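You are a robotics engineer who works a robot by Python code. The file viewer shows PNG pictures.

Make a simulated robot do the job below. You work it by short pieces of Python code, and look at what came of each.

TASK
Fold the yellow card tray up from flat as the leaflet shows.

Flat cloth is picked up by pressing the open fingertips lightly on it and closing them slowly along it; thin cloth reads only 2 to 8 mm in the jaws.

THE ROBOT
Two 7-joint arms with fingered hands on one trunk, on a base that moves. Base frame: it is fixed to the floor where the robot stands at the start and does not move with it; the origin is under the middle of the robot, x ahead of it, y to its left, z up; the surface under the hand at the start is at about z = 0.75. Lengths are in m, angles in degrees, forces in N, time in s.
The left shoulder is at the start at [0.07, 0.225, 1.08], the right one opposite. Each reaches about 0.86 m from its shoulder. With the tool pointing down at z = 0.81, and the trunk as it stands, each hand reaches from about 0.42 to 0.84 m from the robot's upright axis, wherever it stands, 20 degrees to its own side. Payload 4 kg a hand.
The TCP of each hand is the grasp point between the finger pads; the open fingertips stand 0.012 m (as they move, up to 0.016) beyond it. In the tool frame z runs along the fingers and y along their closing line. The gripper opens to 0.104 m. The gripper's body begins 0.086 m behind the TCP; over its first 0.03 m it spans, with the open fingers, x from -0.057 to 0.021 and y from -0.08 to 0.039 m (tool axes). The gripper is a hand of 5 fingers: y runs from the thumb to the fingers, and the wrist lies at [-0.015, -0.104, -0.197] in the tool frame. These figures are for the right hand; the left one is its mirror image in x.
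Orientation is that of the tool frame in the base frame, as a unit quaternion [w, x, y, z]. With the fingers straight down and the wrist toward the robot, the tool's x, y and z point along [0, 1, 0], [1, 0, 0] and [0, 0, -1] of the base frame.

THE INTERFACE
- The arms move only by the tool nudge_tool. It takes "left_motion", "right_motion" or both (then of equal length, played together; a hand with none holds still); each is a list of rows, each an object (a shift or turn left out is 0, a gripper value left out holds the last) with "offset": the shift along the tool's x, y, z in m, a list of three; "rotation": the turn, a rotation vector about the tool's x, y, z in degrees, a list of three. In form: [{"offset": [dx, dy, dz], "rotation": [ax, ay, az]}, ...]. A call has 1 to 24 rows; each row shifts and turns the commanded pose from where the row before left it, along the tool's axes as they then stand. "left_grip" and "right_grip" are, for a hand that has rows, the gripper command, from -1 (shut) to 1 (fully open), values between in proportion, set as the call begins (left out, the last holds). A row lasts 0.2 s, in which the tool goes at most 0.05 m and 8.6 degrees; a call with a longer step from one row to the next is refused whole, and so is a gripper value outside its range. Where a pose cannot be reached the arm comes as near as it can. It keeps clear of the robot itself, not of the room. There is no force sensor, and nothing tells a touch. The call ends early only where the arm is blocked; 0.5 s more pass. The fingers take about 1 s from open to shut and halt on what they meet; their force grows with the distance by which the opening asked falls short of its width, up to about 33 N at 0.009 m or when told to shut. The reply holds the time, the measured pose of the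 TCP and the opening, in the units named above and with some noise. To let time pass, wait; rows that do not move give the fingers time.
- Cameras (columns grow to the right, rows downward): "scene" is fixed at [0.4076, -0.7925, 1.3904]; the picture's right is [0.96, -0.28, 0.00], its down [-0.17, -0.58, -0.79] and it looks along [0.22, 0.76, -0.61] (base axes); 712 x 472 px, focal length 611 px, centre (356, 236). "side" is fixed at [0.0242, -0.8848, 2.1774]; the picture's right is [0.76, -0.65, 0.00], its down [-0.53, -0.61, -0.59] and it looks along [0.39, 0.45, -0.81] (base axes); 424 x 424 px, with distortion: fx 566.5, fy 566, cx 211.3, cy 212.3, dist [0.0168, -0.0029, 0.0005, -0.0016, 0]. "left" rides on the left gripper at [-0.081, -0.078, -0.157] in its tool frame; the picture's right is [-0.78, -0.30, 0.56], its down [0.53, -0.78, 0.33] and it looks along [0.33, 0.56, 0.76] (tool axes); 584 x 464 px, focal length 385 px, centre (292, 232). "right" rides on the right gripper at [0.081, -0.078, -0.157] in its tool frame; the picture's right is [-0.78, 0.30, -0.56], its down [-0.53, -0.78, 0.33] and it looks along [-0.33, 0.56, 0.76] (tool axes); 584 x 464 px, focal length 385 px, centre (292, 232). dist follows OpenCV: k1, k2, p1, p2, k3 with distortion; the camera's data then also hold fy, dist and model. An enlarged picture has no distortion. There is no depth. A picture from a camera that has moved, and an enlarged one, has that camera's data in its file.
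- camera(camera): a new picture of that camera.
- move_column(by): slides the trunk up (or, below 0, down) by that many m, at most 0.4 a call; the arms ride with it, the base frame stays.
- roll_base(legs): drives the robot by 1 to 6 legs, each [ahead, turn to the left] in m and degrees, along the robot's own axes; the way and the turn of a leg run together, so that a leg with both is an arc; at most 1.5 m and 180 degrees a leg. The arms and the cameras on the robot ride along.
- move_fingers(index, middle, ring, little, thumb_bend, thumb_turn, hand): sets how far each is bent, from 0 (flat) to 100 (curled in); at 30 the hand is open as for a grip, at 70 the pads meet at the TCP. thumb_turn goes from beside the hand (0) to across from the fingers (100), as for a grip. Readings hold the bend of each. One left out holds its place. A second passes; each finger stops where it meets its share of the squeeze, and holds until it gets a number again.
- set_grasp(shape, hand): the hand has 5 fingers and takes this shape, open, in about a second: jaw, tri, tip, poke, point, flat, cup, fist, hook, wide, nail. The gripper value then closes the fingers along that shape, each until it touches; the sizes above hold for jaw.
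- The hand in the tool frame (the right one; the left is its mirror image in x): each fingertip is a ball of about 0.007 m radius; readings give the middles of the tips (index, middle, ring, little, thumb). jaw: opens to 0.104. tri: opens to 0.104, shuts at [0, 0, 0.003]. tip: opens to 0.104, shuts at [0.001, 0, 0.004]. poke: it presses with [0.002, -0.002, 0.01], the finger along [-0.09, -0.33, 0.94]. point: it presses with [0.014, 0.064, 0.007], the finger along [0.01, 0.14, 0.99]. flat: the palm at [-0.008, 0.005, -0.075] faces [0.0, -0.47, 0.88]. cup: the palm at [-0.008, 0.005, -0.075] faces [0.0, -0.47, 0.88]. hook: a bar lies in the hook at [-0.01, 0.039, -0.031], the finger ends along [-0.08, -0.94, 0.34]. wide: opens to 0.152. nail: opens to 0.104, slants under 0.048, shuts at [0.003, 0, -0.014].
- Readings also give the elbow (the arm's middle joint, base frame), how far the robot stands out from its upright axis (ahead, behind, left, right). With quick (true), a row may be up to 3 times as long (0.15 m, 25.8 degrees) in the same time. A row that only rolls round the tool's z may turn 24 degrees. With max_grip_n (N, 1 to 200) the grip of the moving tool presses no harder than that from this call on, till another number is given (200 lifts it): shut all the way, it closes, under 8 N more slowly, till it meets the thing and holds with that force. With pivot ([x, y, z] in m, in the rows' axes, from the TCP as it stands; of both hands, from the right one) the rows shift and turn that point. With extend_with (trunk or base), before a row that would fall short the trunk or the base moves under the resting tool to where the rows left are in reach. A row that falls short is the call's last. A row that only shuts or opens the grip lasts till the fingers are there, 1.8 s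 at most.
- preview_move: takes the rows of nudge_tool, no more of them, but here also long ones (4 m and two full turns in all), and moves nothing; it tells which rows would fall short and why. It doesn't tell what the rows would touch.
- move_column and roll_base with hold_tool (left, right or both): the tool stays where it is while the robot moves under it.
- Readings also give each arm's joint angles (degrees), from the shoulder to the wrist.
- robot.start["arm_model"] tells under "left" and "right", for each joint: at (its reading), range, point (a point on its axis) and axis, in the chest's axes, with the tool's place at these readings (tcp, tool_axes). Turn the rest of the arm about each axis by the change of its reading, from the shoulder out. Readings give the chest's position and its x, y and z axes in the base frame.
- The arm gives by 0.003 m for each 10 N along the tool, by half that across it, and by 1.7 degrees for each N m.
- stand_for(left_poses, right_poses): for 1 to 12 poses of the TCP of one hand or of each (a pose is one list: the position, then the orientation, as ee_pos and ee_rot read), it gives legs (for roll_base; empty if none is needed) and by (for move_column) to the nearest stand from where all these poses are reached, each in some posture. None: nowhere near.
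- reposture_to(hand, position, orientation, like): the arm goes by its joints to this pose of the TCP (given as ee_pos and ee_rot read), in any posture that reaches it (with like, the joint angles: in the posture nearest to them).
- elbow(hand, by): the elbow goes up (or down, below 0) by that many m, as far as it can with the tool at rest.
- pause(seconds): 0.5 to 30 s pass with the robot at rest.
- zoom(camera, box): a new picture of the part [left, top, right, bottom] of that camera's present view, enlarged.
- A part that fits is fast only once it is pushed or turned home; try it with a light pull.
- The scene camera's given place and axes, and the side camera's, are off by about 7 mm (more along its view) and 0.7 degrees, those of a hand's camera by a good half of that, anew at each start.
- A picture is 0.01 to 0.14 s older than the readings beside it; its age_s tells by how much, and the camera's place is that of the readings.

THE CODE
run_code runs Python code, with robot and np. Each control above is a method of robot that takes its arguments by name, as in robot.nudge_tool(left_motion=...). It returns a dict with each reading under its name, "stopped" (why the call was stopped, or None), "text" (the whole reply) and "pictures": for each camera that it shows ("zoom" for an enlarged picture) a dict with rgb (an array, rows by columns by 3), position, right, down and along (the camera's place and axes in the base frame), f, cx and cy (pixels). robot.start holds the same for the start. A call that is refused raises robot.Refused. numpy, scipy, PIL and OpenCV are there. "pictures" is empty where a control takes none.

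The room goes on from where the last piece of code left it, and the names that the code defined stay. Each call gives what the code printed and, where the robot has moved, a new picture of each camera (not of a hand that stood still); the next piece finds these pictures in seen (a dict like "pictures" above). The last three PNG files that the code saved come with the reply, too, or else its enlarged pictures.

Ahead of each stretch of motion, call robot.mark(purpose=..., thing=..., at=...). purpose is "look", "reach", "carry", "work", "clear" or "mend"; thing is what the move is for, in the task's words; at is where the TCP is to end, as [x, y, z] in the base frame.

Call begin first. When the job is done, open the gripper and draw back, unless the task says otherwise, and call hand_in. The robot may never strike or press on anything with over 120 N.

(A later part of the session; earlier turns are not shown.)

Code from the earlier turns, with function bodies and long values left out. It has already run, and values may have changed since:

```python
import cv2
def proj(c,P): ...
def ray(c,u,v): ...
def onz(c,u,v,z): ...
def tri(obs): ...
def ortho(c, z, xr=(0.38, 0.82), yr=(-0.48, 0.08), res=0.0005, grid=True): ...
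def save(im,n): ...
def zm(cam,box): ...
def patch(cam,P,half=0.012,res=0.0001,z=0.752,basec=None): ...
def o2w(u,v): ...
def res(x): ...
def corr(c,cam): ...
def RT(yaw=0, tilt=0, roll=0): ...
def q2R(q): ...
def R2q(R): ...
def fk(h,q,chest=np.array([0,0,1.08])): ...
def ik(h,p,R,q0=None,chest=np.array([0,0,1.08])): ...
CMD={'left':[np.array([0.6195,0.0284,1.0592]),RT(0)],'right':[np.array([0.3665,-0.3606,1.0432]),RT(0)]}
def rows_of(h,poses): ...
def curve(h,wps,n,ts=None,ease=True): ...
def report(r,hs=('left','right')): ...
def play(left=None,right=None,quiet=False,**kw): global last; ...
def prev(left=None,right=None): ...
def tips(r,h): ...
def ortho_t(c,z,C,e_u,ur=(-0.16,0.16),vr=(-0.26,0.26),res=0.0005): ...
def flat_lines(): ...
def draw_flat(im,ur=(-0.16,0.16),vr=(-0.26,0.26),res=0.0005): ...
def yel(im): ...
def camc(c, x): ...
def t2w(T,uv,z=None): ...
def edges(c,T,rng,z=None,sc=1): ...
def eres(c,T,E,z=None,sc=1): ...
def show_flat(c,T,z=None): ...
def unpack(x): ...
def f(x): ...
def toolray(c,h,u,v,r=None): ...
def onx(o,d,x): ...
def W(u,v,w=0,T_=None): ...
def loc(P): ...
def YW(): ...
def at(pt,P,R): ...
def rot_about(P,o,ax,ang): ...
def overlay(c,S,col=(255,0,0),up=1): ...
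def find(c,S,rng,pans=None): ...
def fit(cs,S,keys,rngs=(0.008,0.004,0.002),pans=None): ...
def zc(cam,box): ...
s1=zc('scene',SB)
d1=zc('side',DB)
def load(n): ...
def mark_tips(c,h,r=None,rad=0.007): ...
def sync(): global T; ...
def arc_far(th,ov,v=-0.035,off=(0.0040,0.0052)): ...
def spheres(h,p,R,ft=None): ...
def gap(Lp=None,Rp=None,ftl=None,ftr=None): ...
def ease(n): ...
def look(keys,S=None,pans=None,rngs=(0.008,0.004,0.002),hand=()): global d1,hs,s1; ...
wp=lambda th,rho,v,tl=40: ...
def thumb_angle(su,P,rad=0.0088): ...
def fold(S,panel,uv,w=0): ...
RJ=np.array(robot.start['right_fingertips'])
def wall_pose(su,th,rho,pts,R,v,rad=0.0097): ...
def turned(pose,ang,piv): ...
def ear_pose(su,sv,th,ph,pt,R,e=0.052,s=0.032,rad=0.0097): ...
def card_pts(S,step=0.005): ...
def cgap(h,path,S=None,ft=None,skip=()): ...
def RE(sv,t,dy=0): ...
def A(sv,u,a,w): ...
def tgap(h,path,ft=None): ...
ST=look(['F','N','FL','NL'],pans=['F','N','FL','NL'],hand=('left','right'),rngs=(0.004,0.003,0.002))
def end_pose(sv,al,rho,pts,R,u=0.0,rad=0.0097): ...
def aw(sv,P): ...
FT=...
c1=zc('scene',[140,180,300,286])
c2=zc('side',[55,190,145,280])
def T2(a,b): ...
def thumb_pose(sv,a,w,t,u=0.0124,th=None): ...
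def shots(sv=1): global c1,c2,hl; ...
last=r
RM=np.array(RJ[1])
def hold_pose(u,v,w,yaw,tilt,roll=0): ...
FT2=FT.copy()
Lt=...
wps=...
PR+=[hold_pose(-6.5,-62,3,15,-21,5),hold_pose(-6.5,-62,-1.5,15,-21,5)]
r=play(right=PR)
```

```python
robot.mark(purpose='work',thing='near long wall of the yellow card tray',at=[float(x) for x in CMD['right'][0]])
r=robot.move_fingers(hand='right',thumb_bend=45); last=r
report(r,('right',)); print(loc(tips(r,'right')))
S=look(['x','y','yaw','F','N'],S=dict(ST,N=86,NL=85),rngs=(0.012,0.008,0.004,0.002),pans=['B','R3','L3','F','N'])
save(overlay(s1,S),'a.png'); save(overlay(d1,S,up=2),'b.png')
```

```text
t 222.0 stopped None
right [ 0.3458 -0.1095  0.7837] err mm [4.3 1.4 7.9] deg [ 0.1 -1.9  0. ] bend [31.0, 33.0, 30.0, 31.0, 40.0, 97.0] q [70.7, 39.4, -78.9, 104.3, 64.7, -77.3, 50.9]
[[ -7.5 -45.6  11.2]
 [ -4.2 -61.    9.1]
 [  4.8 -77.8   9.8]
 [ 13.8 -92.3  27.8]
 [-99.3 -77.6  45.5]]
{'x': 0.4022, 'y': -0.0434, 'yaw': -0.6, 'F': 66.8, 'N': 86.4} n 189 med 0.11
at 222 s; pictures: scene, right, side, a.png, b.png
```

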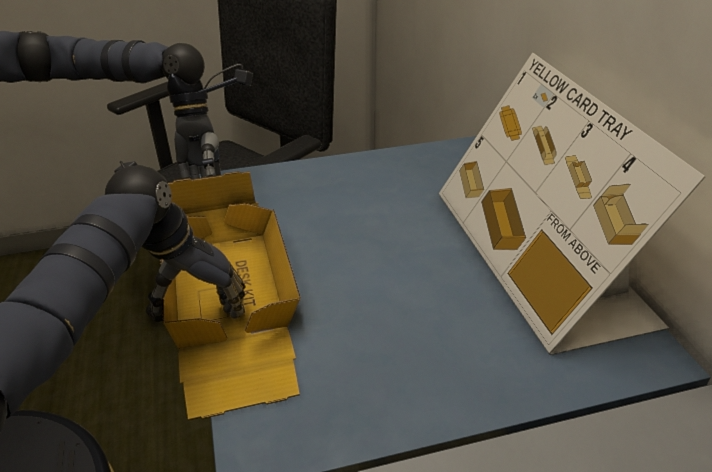

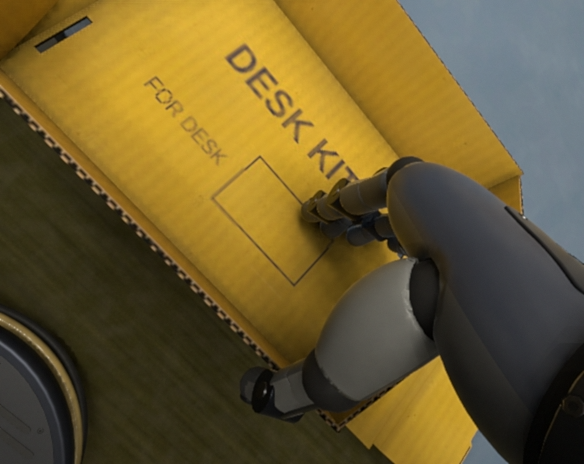

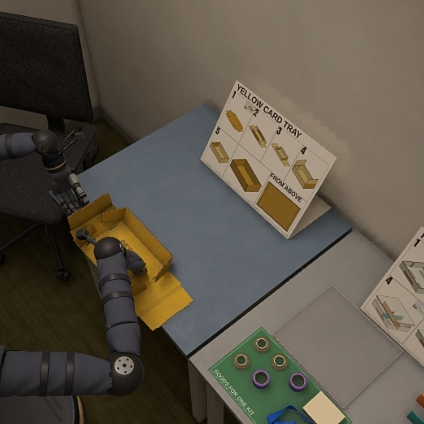

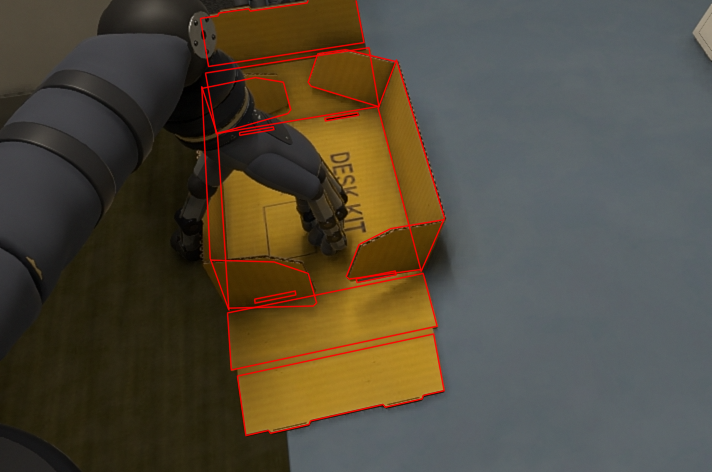

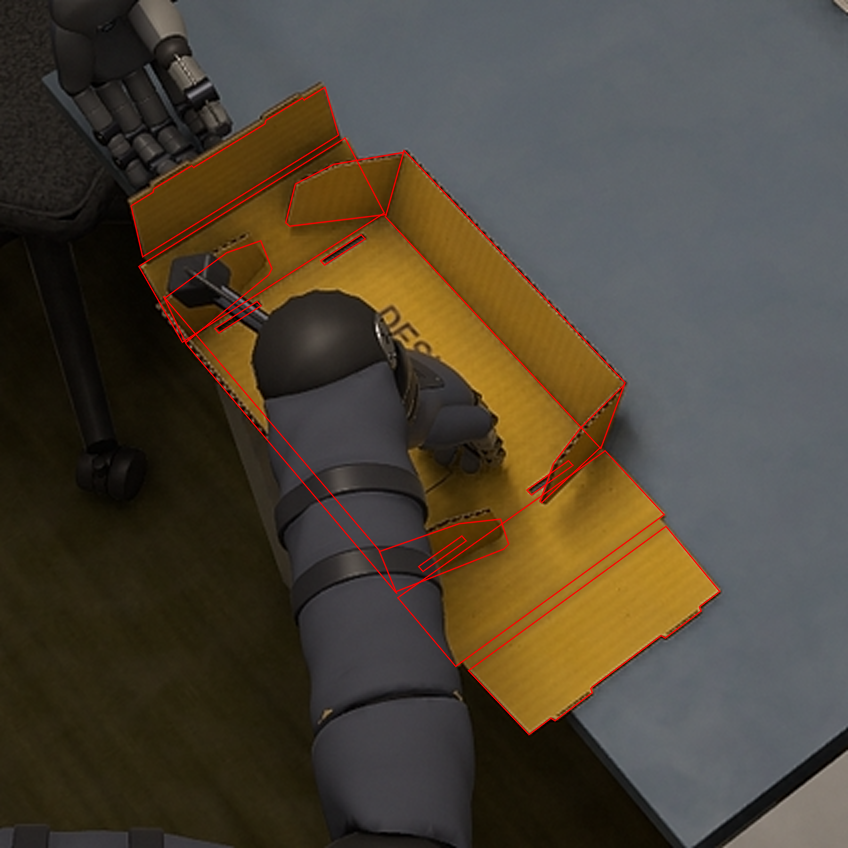

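```python
r=robot.move_fingers(hand='right',thumb_bend=51); last=r
report(r,('right',)); print(loc(tips(r,'right')))
S=look(['x','y','yaw','F','N'],S=dict(ST,N=89,NL=85),rngs=(0.006,0.004,0.002),pans=['B','R3','L3','F','N'])
save(overlay(hs['right'],S,up=2),'a.png'); save(overlay(d1,S,up=2),'b.png')
```

```text
t 223.3 stopped None
right [ 0.3444 -0.1082  0.7842] err mm [2.9 2.7 8.4] deg [-0.  -1.8 -0. ] bend [31.0, 32.0, 30.0, 31.0, 54.0, 98.0] q [70.7, 39.4, -78.9, 104.4, 64.7, -77.4, 51.0]
[[ -8.9 -44.4  11.6]
 [ -3.9 -60.5   8.8]
 [  3.3 -76.6  10.2]
 [ 12.3 -91.1  28.2]
 [-89.1 -71.7  40.4]]
{'x': 0.4023, 'y': -0.0434, 'yaw': -0.6, 'F': 66.8, 'N': 91.2} n 196 med 0.11
at 223 s; pictures: scene, right, side, a.png, b.png
```

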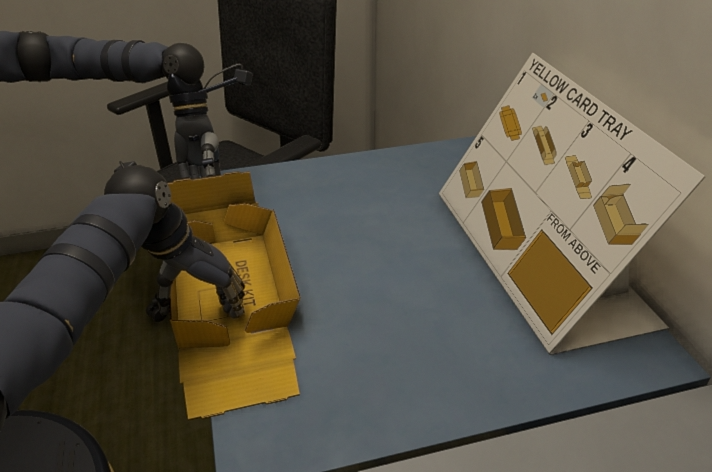

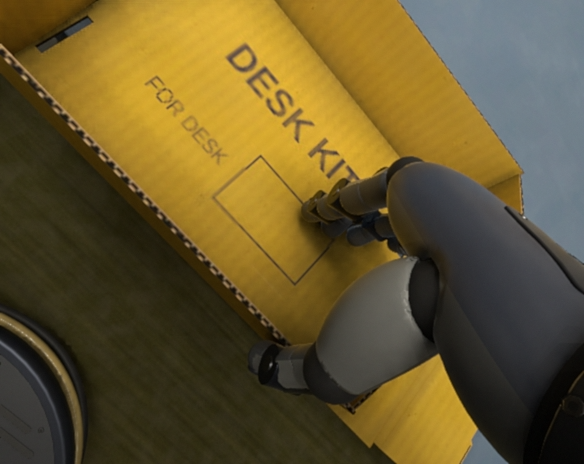

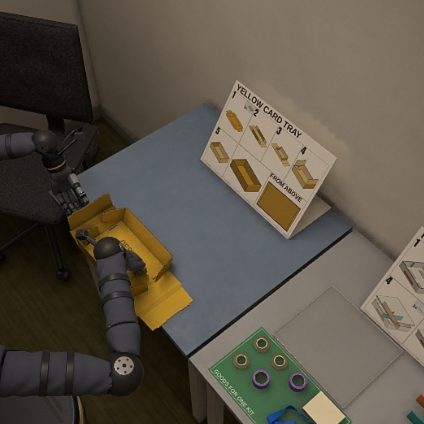

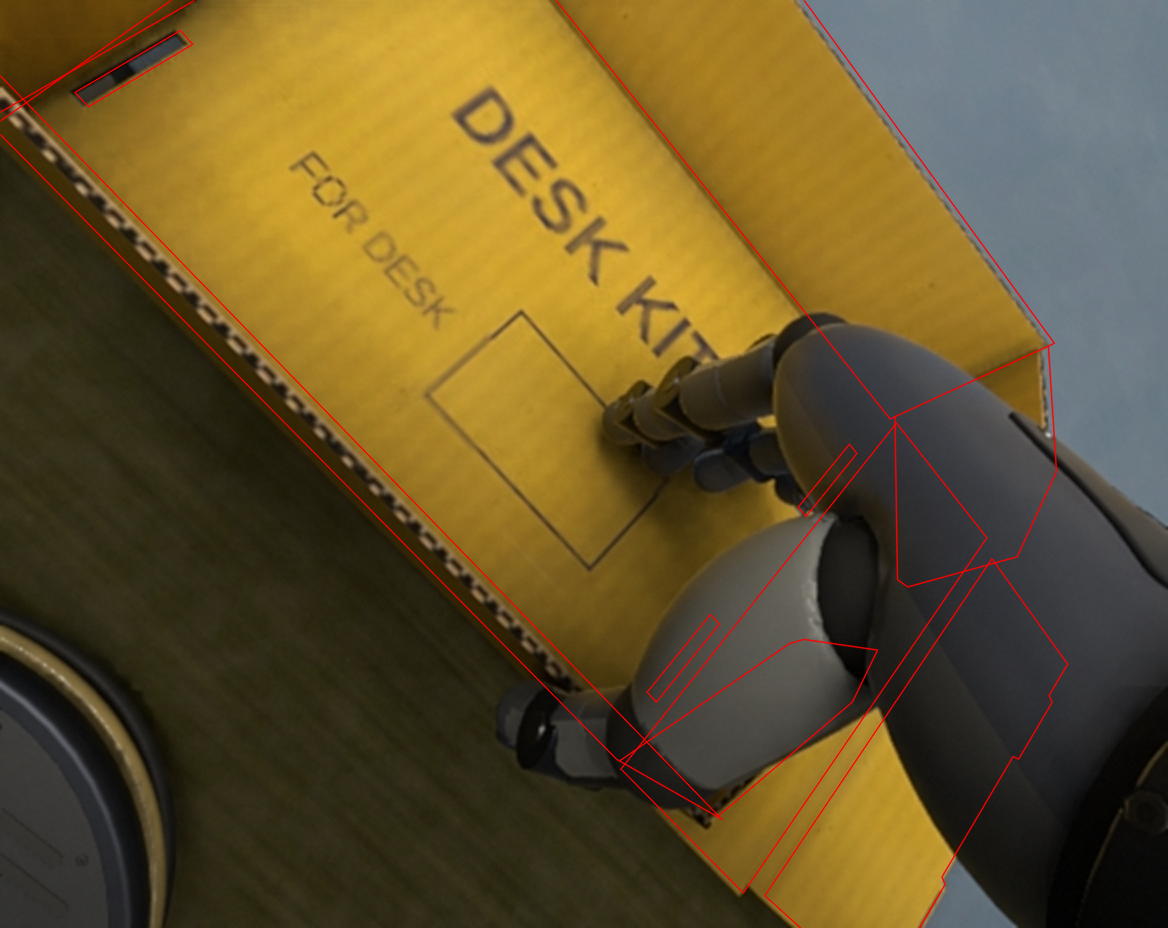

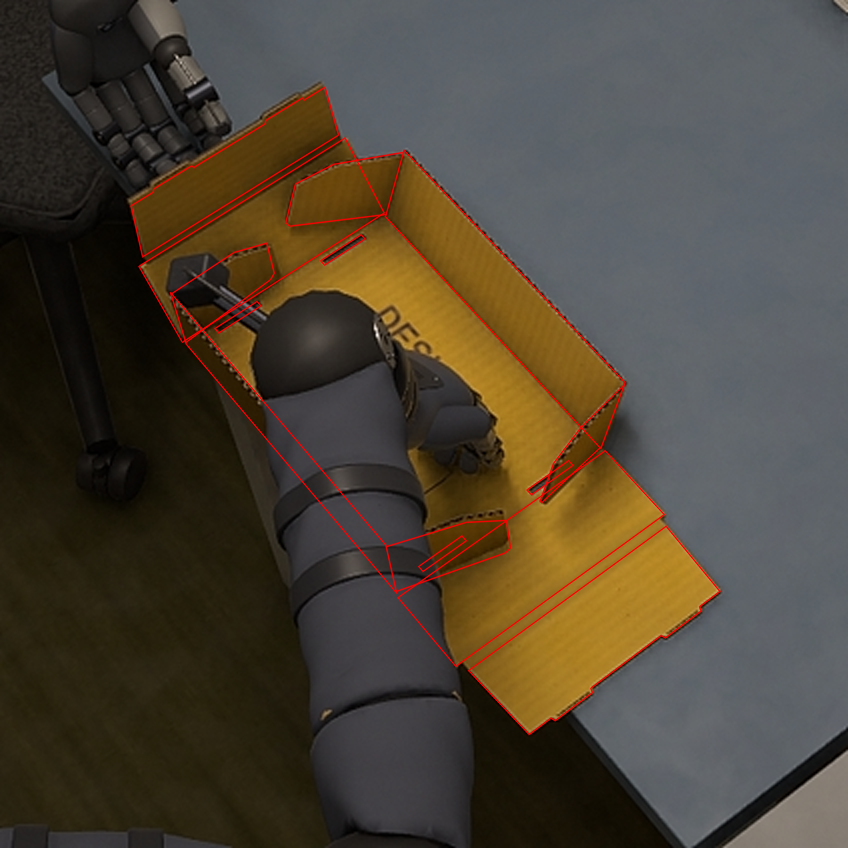

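```python
ST.update(S)
wps=[thumb_pose(1,15,103,57,u=0.006),thumb_pose(1,-24,102,45,u=0.005),thumb_pose(1,-39,89,37,u=0.005),thumb_pose(1,-42,74,32,u=0.005)]
P8=curve('left',wps,12,ts=[0.27,0.56,0.78,1.0])
for p,R in P8:
    q=aw(1,p+FT@R.T); print(q[1],q[4])
print(gap(P8,None,FT))
robot.mark(purpose='work',thing='left inner wall of the yellow card tray',at=[float(x) for x in P8[-1][0]])
r=play(left=P8)
print(aw(1,tips(r,'left')))
shots()
S=fit([c1,c2],dict(ST,L1=91,L2=80,L3=0,FL=115,NL=90,F=70),['L1','L2','F','FL'],rngs=(0.008,0.004,0.002),pans=['L3','F','FL'])
```

```text
[-4.9 84.4 32.8] [ 6.5 49.7 99. ]
[-5.  74.9 34.8] [  6.4  38.8 100.4]
[-5.2 63.9 37.3] [  6.2  26.1 101.8]
[-5.5 52.5 40. ] [  5.9  12.3 103.1]
[-5.9 41.4 43.5] [  5.5  -3.4 103.5]
[-6.3 31.6 46.9] [  5.1 -17.8 103.1]
[-6.4 25.2 47.9] [  5.  -28.3 100.3]
[-6.4 20.6 45. ] [  5.  -36.1  93.8]
[-6.4 19.8 41.7] [  5.  -39.5  87.4]
[-6.4 20.  38.4] [  5.  -40.7  82.1]
[-6.4 20.3 35.4] [  5.  -41.5  77.5]
[-6.4 20.6 33. ] [  5. -42.  74.]
[202 193 181 167 152 138 127 118 114 112 107 104]
t 226.2 stopped None
left [0.4095 0.0727 0.8049] err mm [ 0.3 -0.   2.5] deg [-0.5 -0.3  0.1] bend [54.0, 54.0, 54.0, 40.0, 38.0, 100.0] q [76.5, 23.6, -79.1, 82.9, 74.4, -97.4, 146.5]
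right [ 0.344  -0.1084  0.7842] err mm [2.5 2.5 8.4] deg [-0.  -1.8 -0. ] bend [31.0, 32.0, 30.0, 31.0, 58.0, 98.0] q [70.7, 39.4, -78.9, 104.4, 64.7, -77.4, 51.0]
[[ 11.3  20.4  34.8]
 [ -5.6  20.3  34.8]
 [-21.5  21.   36.8]
 [-38.1  44.7  38.8]
 [  3.3 -44.3  81.9]]
{'L1': 91.3, 'L2': 70.9, 'F': 69.2, 'FL': 117.3} n 99 med 0.19
at 226 s; pictures: scene, left, side, a.png, b.png, c.png
```

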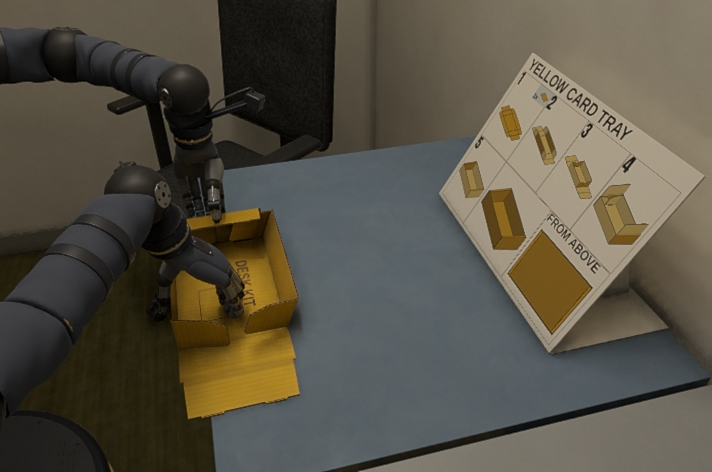

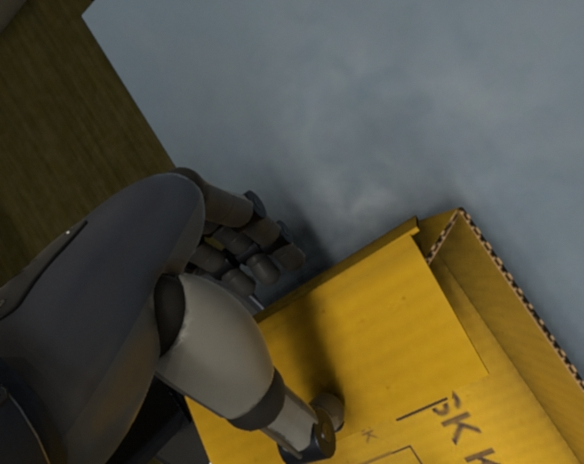

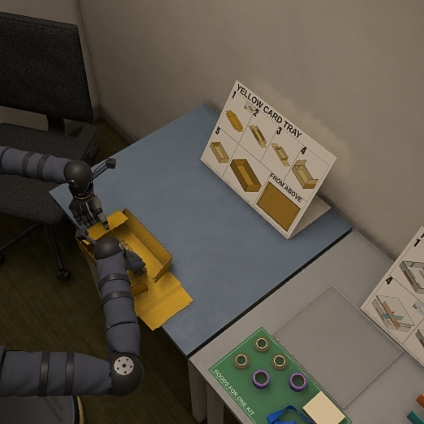

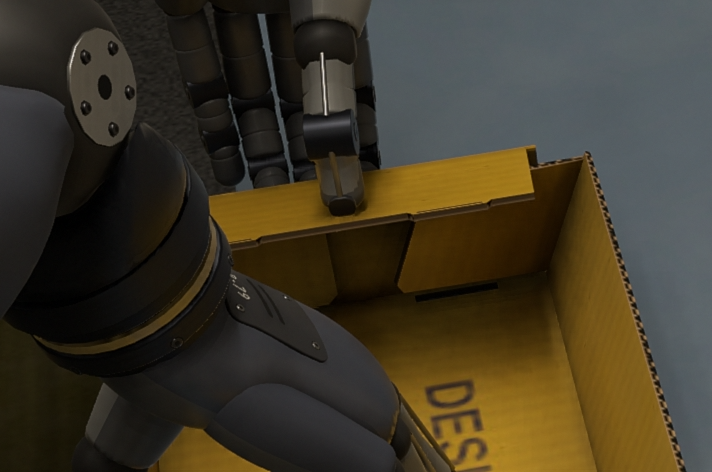

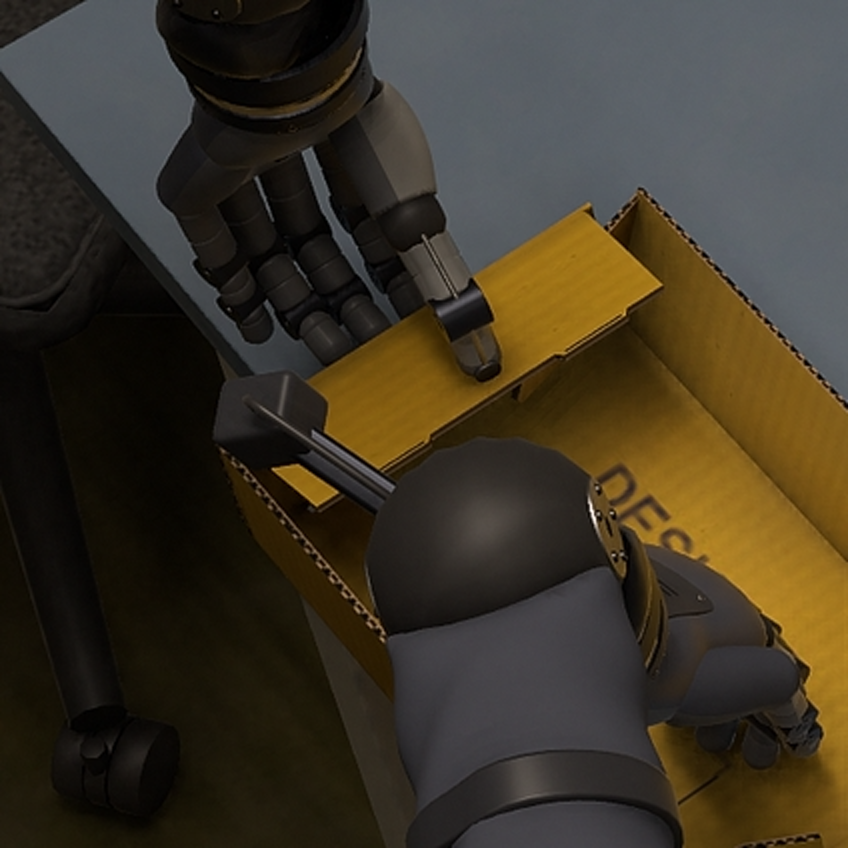

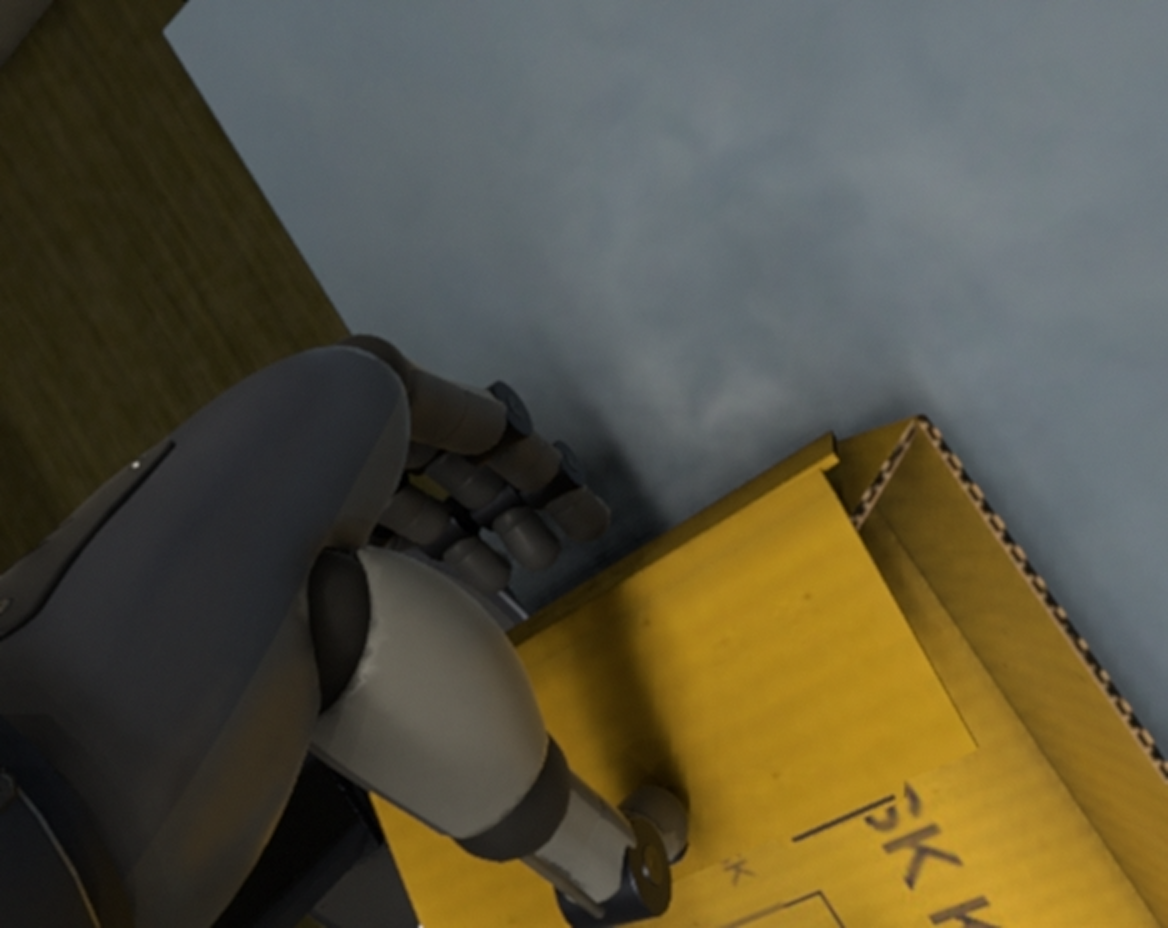

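```python
ST.update(S)
wps=[thumb_pose(1,-38,67,30,u=0.005),thumb_pose(1,-34,61,27,u=0.005)]
P9=curve('left',wps,4)
for p,R in P9:
    q=aw(1,p+FT@R.T); print(q[1],q[4])
robot.mark(purpose='work',thing='left inner wall of the yellow card tray',at=[float(x) for x in P9[-1][0]])
r=play(left=P9)
print(aw(1,tips(r,'left')))
shots()
S=fit([c1,c2],dict(ST,L1=89,L2=85,L3=0,FL=115,NL=90,F=75),['L1','L2','F','FL'],rngs=(0.008,0.004,0.002),pans=['L3','F','FL'])
```

```text
[-6.4 23.4 30.3] [  5.  -39.9  70.2]
[-6.4 27.1 27.5] [  5.  -37.2  65.8]
[-6.4 30.3 25.9] [  5.  -35.   62.4]
[-6.4 31.9 25.6] [  5. -34.  61.]
t 227.2 stopped None
left [0.409  0.0802 0.797 ] err mm [-0.4 -2.5  4. ] deg [-1.4 -0.5 -0.3] bend [54.0, 54.0, 54.0, 40.0, 20.0, 99.0] q [78.0, 22.6, -82.3, 82.1, 73.6, -98.5, 147.0]
right [ 0.3444 -0.1087  0.7839] err mm [2.9 2.2 8.1] deg [-0.  -1.8 -0. ] bend [31.0, 32.0, 30.0, 31.0, 58.0, 98.0] q [70.8, 39.4, -78.9, 104.4, 64.8, -77.4, 50.9]
[[ 10.9  29.1  28.5]
 [ -6.   29.1  28.5]
 [-21.9  29.8  30.5]
 [-38.3  53.4  34.1]
 [  2.9 -41.2  72.5]]
{'L1': 91.6, 'L2': 79.3, 'F': 74.0, 'FL': 110.2} n 104 med 0.27
at 227 s; pictures: scene, left, side, a.png, b.png, c.png
```

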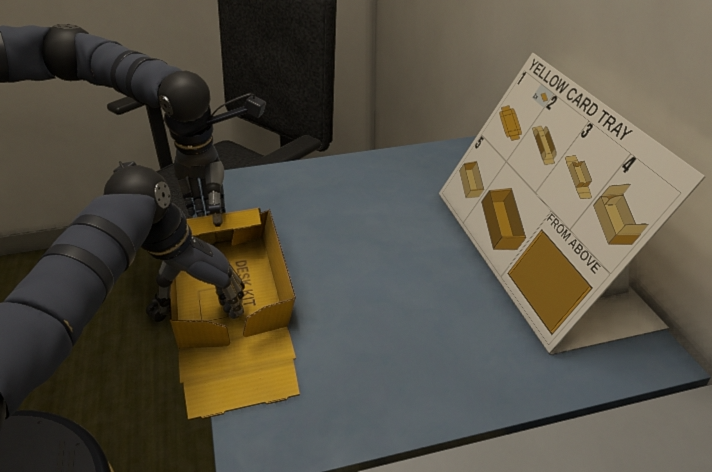

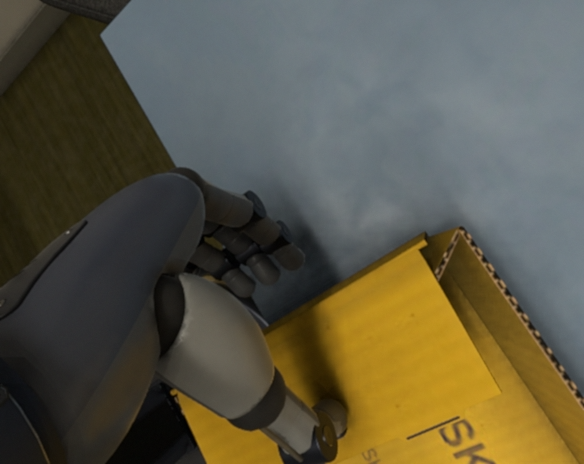

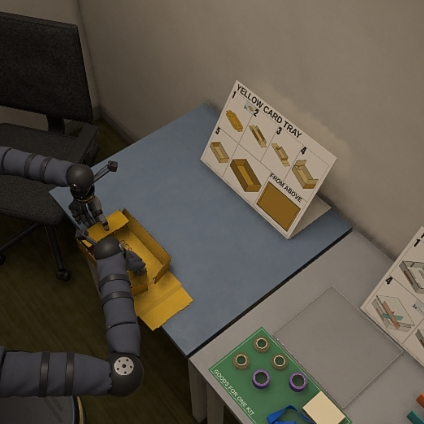

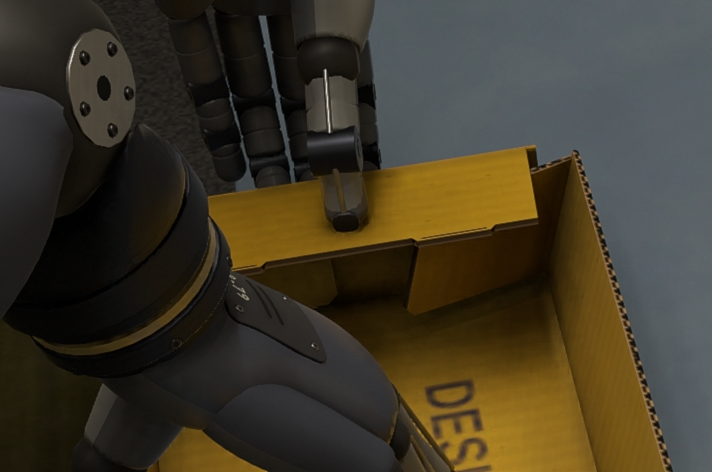

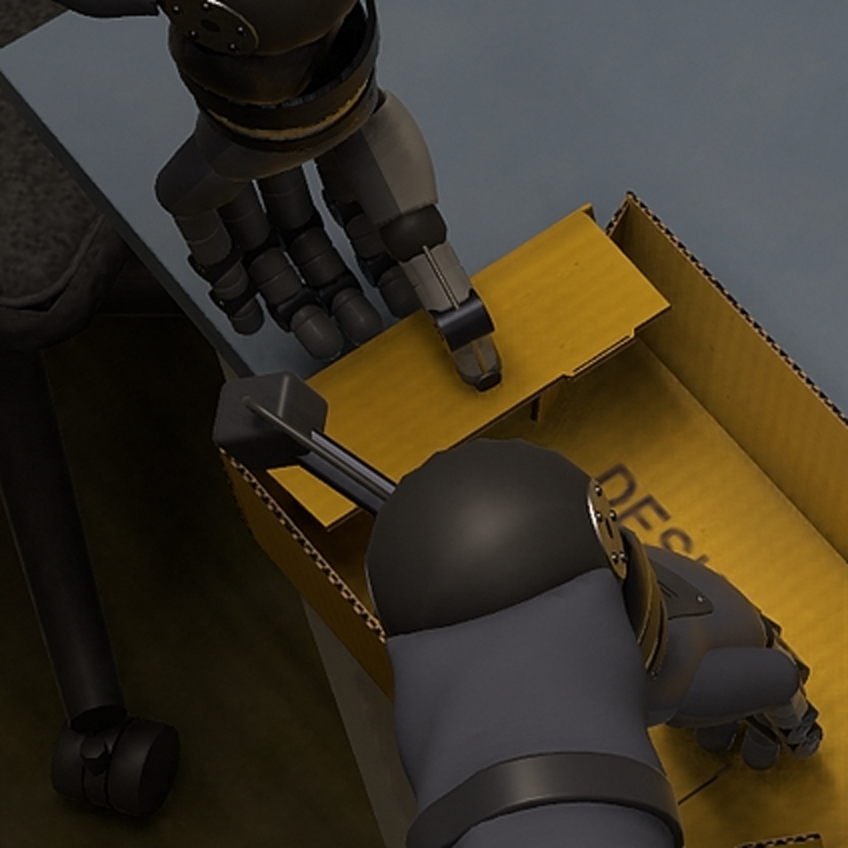

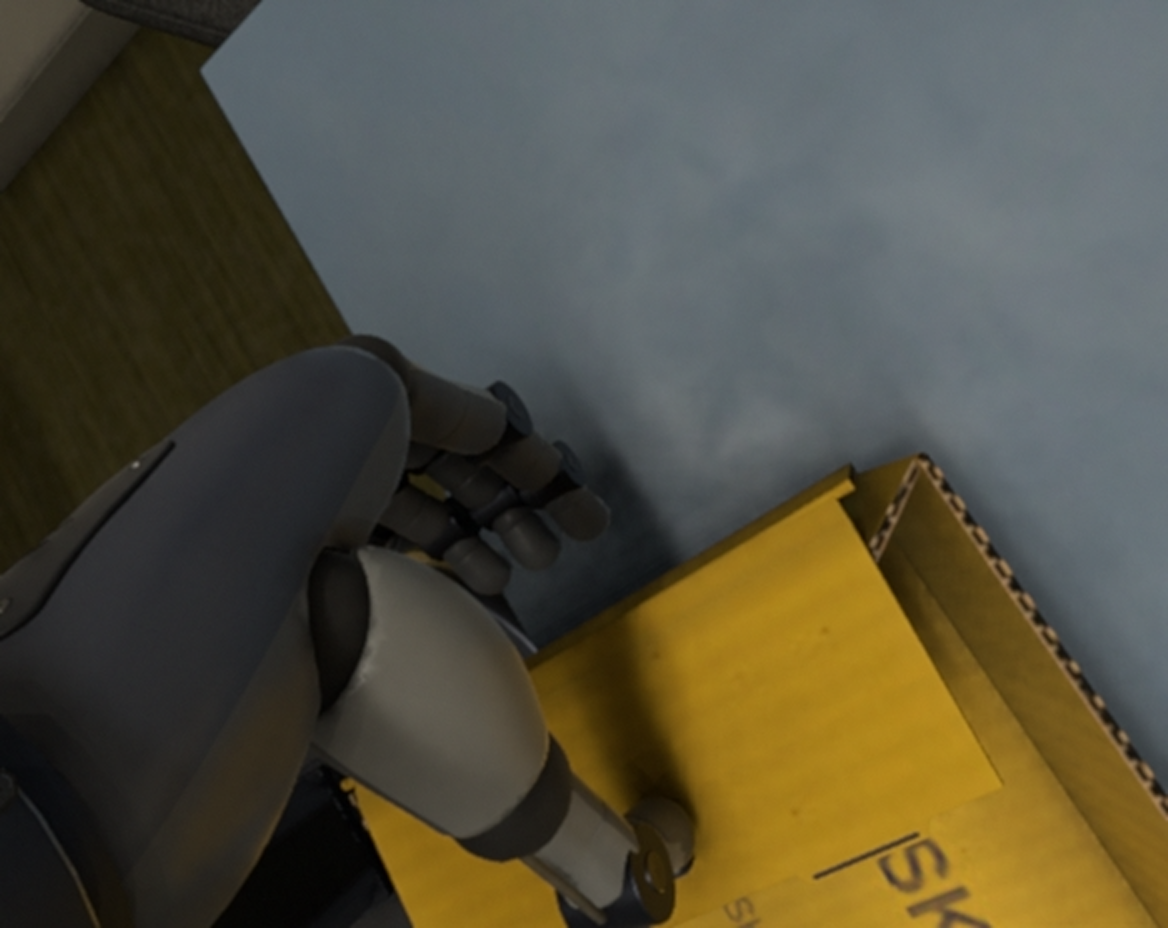

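```python
ST.update(S)
wps=[thumb_pose(1,-30,50,22,u=0.005)]
P10=curve('left',wps,3)
for p,R in P10:
    q=aw(1,p+FT@R.T); print(q[1],q[4])
r=play(left=P10)
print(aw(1,tips(r,'left')))
shots()
S=fit([c1,c2],dict(ST,L1=89,L2=93,L3=0,FL=125,NL=90,F=84),['L1','L2','F'],rngs=(0.008,0.004,0.002),pans=['L3','F'])
```

```text
[-6.4 33.9 24.1] [  5.  -32.9  57.9]
[-6.4 36.8 22. ] [  5.  -31.2  53.2]
[-6.4 38.8 20.5] [  5. -30.  50.]
t 228.0 stopped None
left [0.4097 0.0845 0.7903] err mm [ 0.3 -3.7  4.5] deg [-1.3 -0.3 -0.1] bend [54.0, 54.0, 54.0, 40.0, 17.0, 99.0] q [78.6, 20.5, -84.5, 80.5, 71.8, -101.2, 147.7]
right [ 0.3442 -0.1089  0.784 ] err mm [2.7 2.  8.2] deg [-0.  -1.8 -0. ] bend [31.0, 31.0, 30.0, 31.0, 58.0, 98.0] q [70.8, 39.4, -78.9, 104.4, 64.8, -77.4, 50.9]
[[ 11.4  34.8  23.9]
 [ -5.5  34.8  24. ]
 [-21.4  35.2  26. ]
 [-37.9  58.3  31.8]
 [  4.9 -39.   62.2]]
{'L1': 90.6, 'L2': 92.3, 'F': 84.8} n 100 med 0.36
at 228 s; pictures: scene, left, side, a.png, b.png, c.png
```

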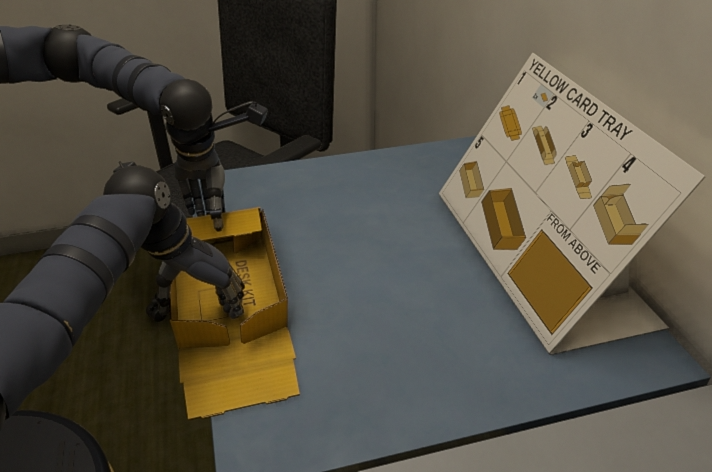

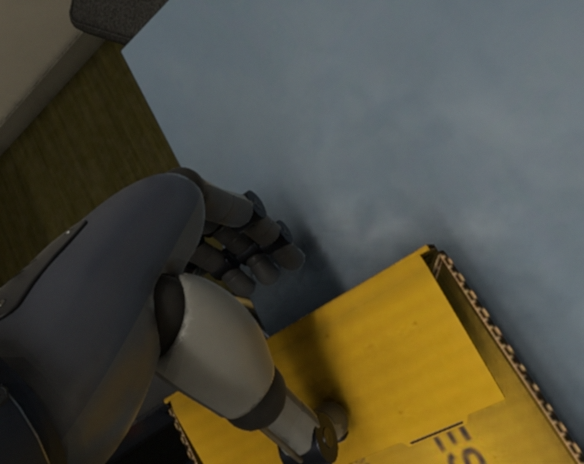

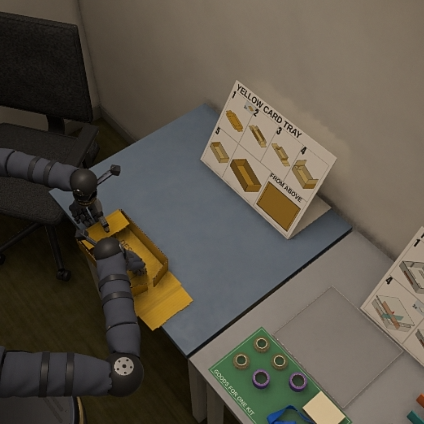

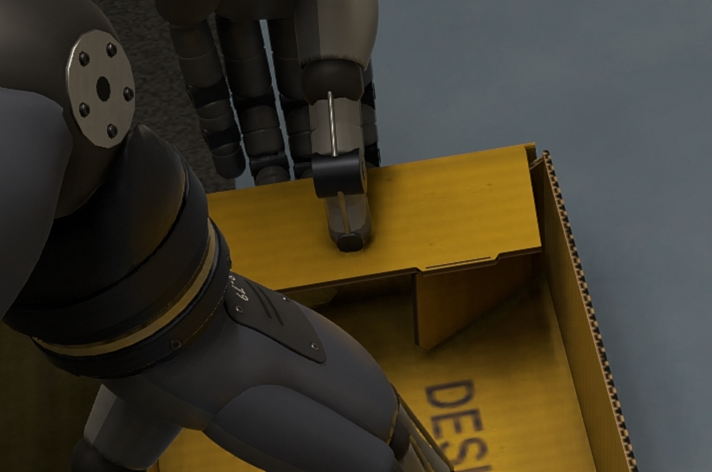

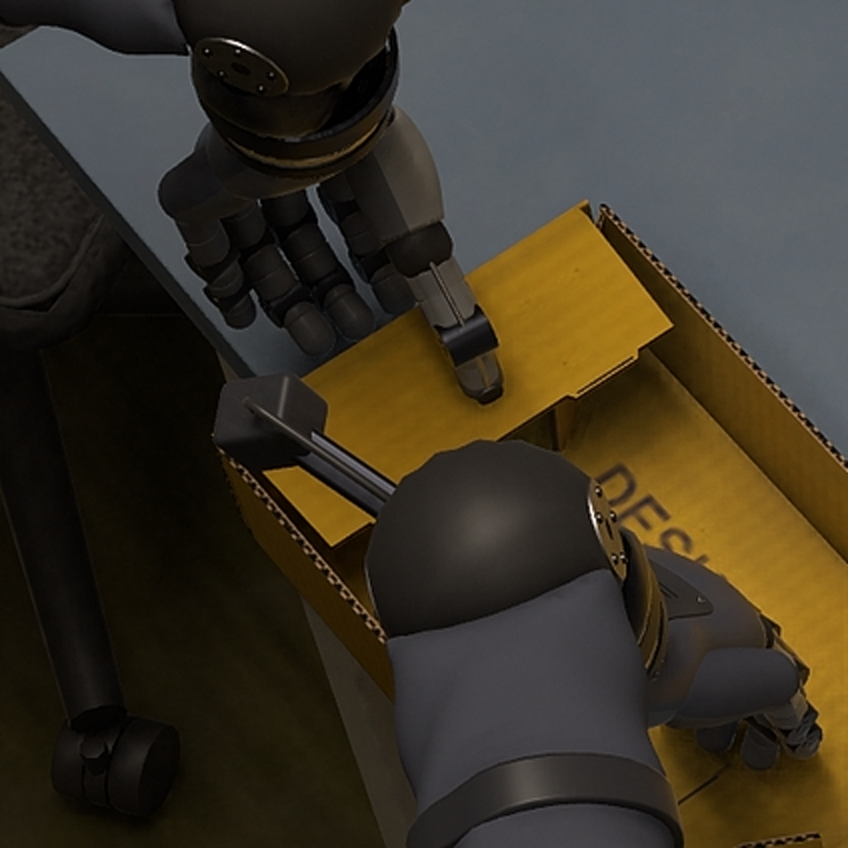

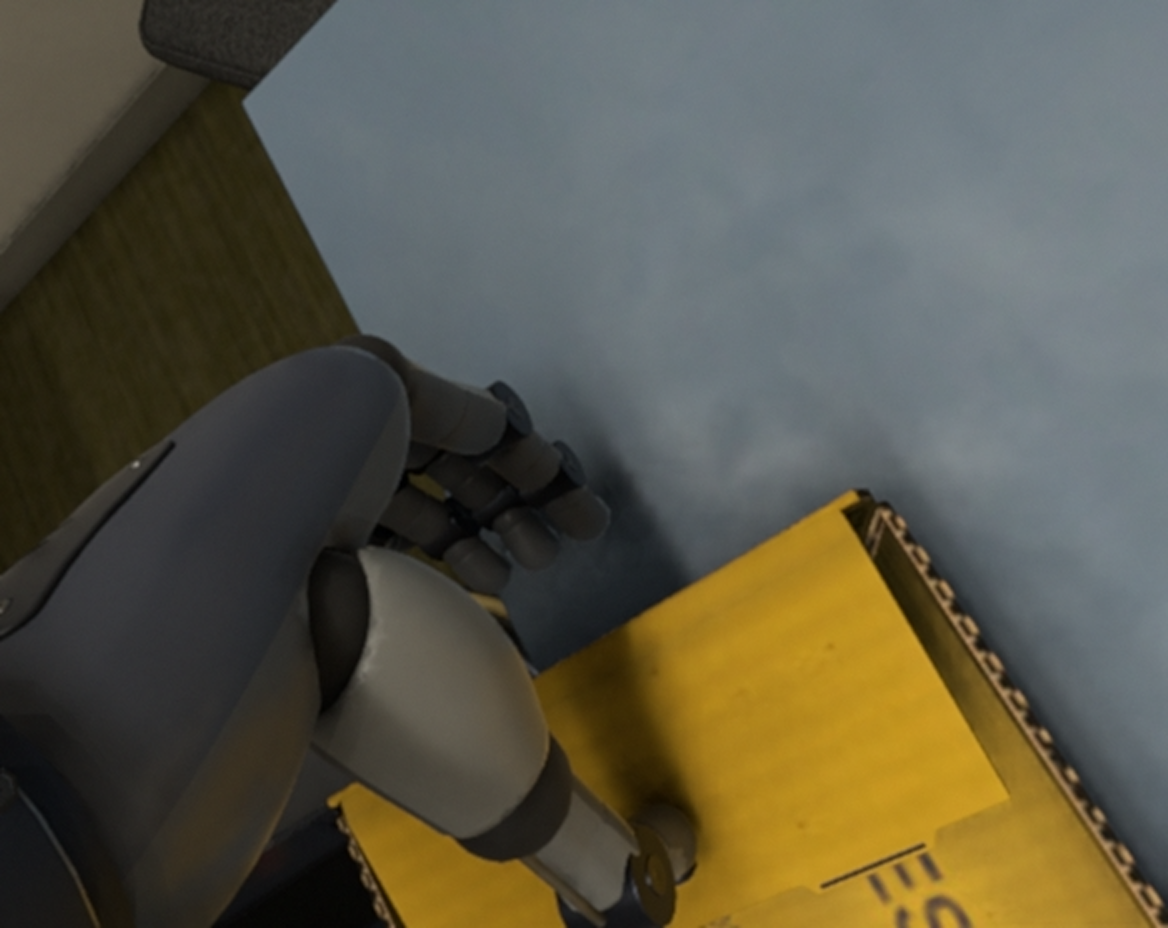

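```python
ST.update(S)
r=robot.move_fingers(hand='left',index=68,middle=68,ring=68); last=r
report(r,('left',)); print(np.round(r['left_fingertips'],4)); print(aw(1,tips(r,'left')))
```

```text
t 228.9 stopped None
left [0.4096 0.0847 0.7902] err mm [ 0.2 -3.5  4.4] deg [-1.3 -0.3 -0.1] bend [68.0, 68.0, 68.0, 40.0, 17.0, 99.0] q [78.6, 20.5, -84.5, 80.5, 71.8, -101.2, 147.7]
[[-0.0058  0.0106  0.0038]
 [ 0.0106  0.0093  0.0034]
 [ 0.0279  0.01    0.0009]
 [ 0.0433  0.0466 -0.0132]
 [ 0.0009 -0.056  -0.0028]]
[[ 11.1  18.6  30.5]
 [ -5.3  17.6  31.3]
 [-22.7  19.3  33.3]
 [-38.   58.5  31.7]
 [  4.1 -39.9  62.9]]
at 229 s; pictures: scene, left, side
```

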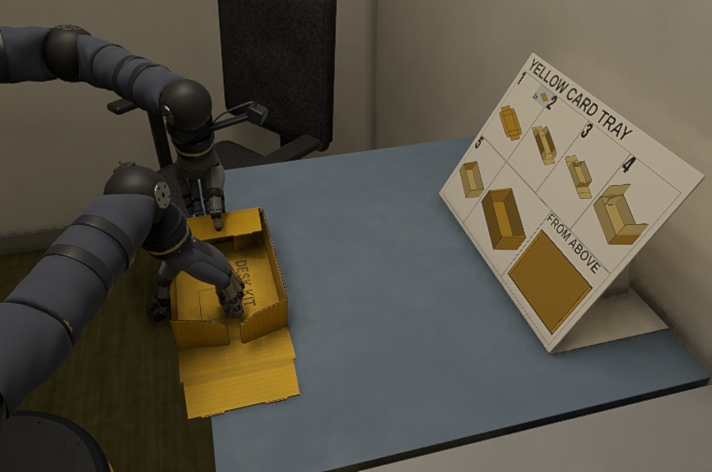

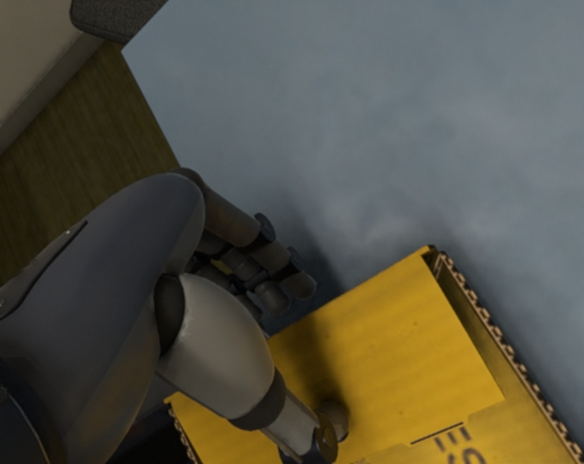

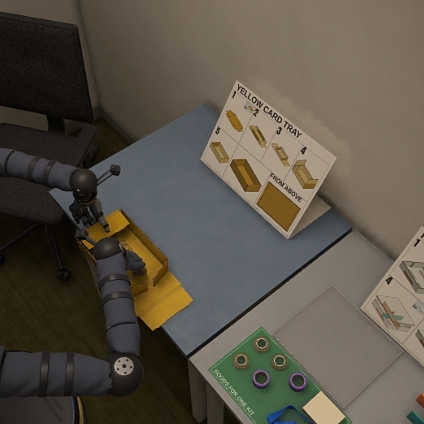

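```python
FT[:3]=[[-0.0058,0.0103,0.0038],[0.0108,0.0097,0.0034],[0.0277,0.01,0.0009]]
def fing_pose(sv,a,w,t,u=-0.006,pt=None): return at(FT[1] if pt is None else pt,A(sv,u,a/1000,w/1000),RE(sv,t))
print(aw(1,CMD['left'][0]+FT@CMD['left'][1].T))
P11=curve('left',[fing_pose(1,20,27,12)],4)
for p,R in P11:
    q=aw(1,p+FT@R.T); print(q[1],q[4])
print(gap(P11,None,FT))
robot.mark(purpose='work',thing='left inner wall of the yellow card tray',at=[float(x) for x in P11[-1][0]])
r=play(left=P11)
print(aw(1,tips(r,'left')))
shots()
S=fit([c1,c2],dict(ST,L1=89,L2=105,L3=0,FL=110,NL=90,F=89),['L1','L2','F'],rngs=(0.008,0.004,0.002),pans=['L3','F'])
```

```text
[[ 10.8  22.   26.4]
 [ -5.8  21.6  27. ]
 [-22.7  22.9  29.2]
 [-38.3  62.1  28.5]
 [  5.  -30.   50. ]]
[-5.8 21.3 27. ] [  5.  -31.   48.2]
[-5.9 20.8 27. ] [  4.9 -32.6  45.4]
[-6.  20.3 27. ] [  4.8 -34.   42.5]
[-6. 20. 27.] [  4.8 -34.8  40.7]
[76 66 57 52]
t 230.0 stopped None
left [0.4093 0.0849 0.7965] err mm [ 0.1 -0.6 12.2] deg [-2.  -0.5  0.1] bend [68.0, 68.0, 68.0, 40.0, 16.0, 100.0] q [80.6, 14.9, -87.8, 76.4, 69.4, -107.3, 149.1]
right [ 0.3441 -0.1093  0.7835] err mm [2.6 1.6 7.7] deg [-0.  -1.8 -0. ] bend [31.0, 31.0, 30.0, 31.0, 58.0, 98.0] q [70.8, 39.4, -78.9, 104.3, 64.8, -77.4, 50.9]
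[[ 11.3  18.1  38. ]
 [ -5.7  18.8  38.8]
 [-23.   20.   40.9]
 [-38.5  58.9  45.6]
 [  3.1 -42.4  61.1]]
{'L1': 92.7, 'L2': 95.4, 'F': 91.7} n 95 med 0.46
at 230 s; pictures: scene, left, side, a.png, b.png, c.png
```

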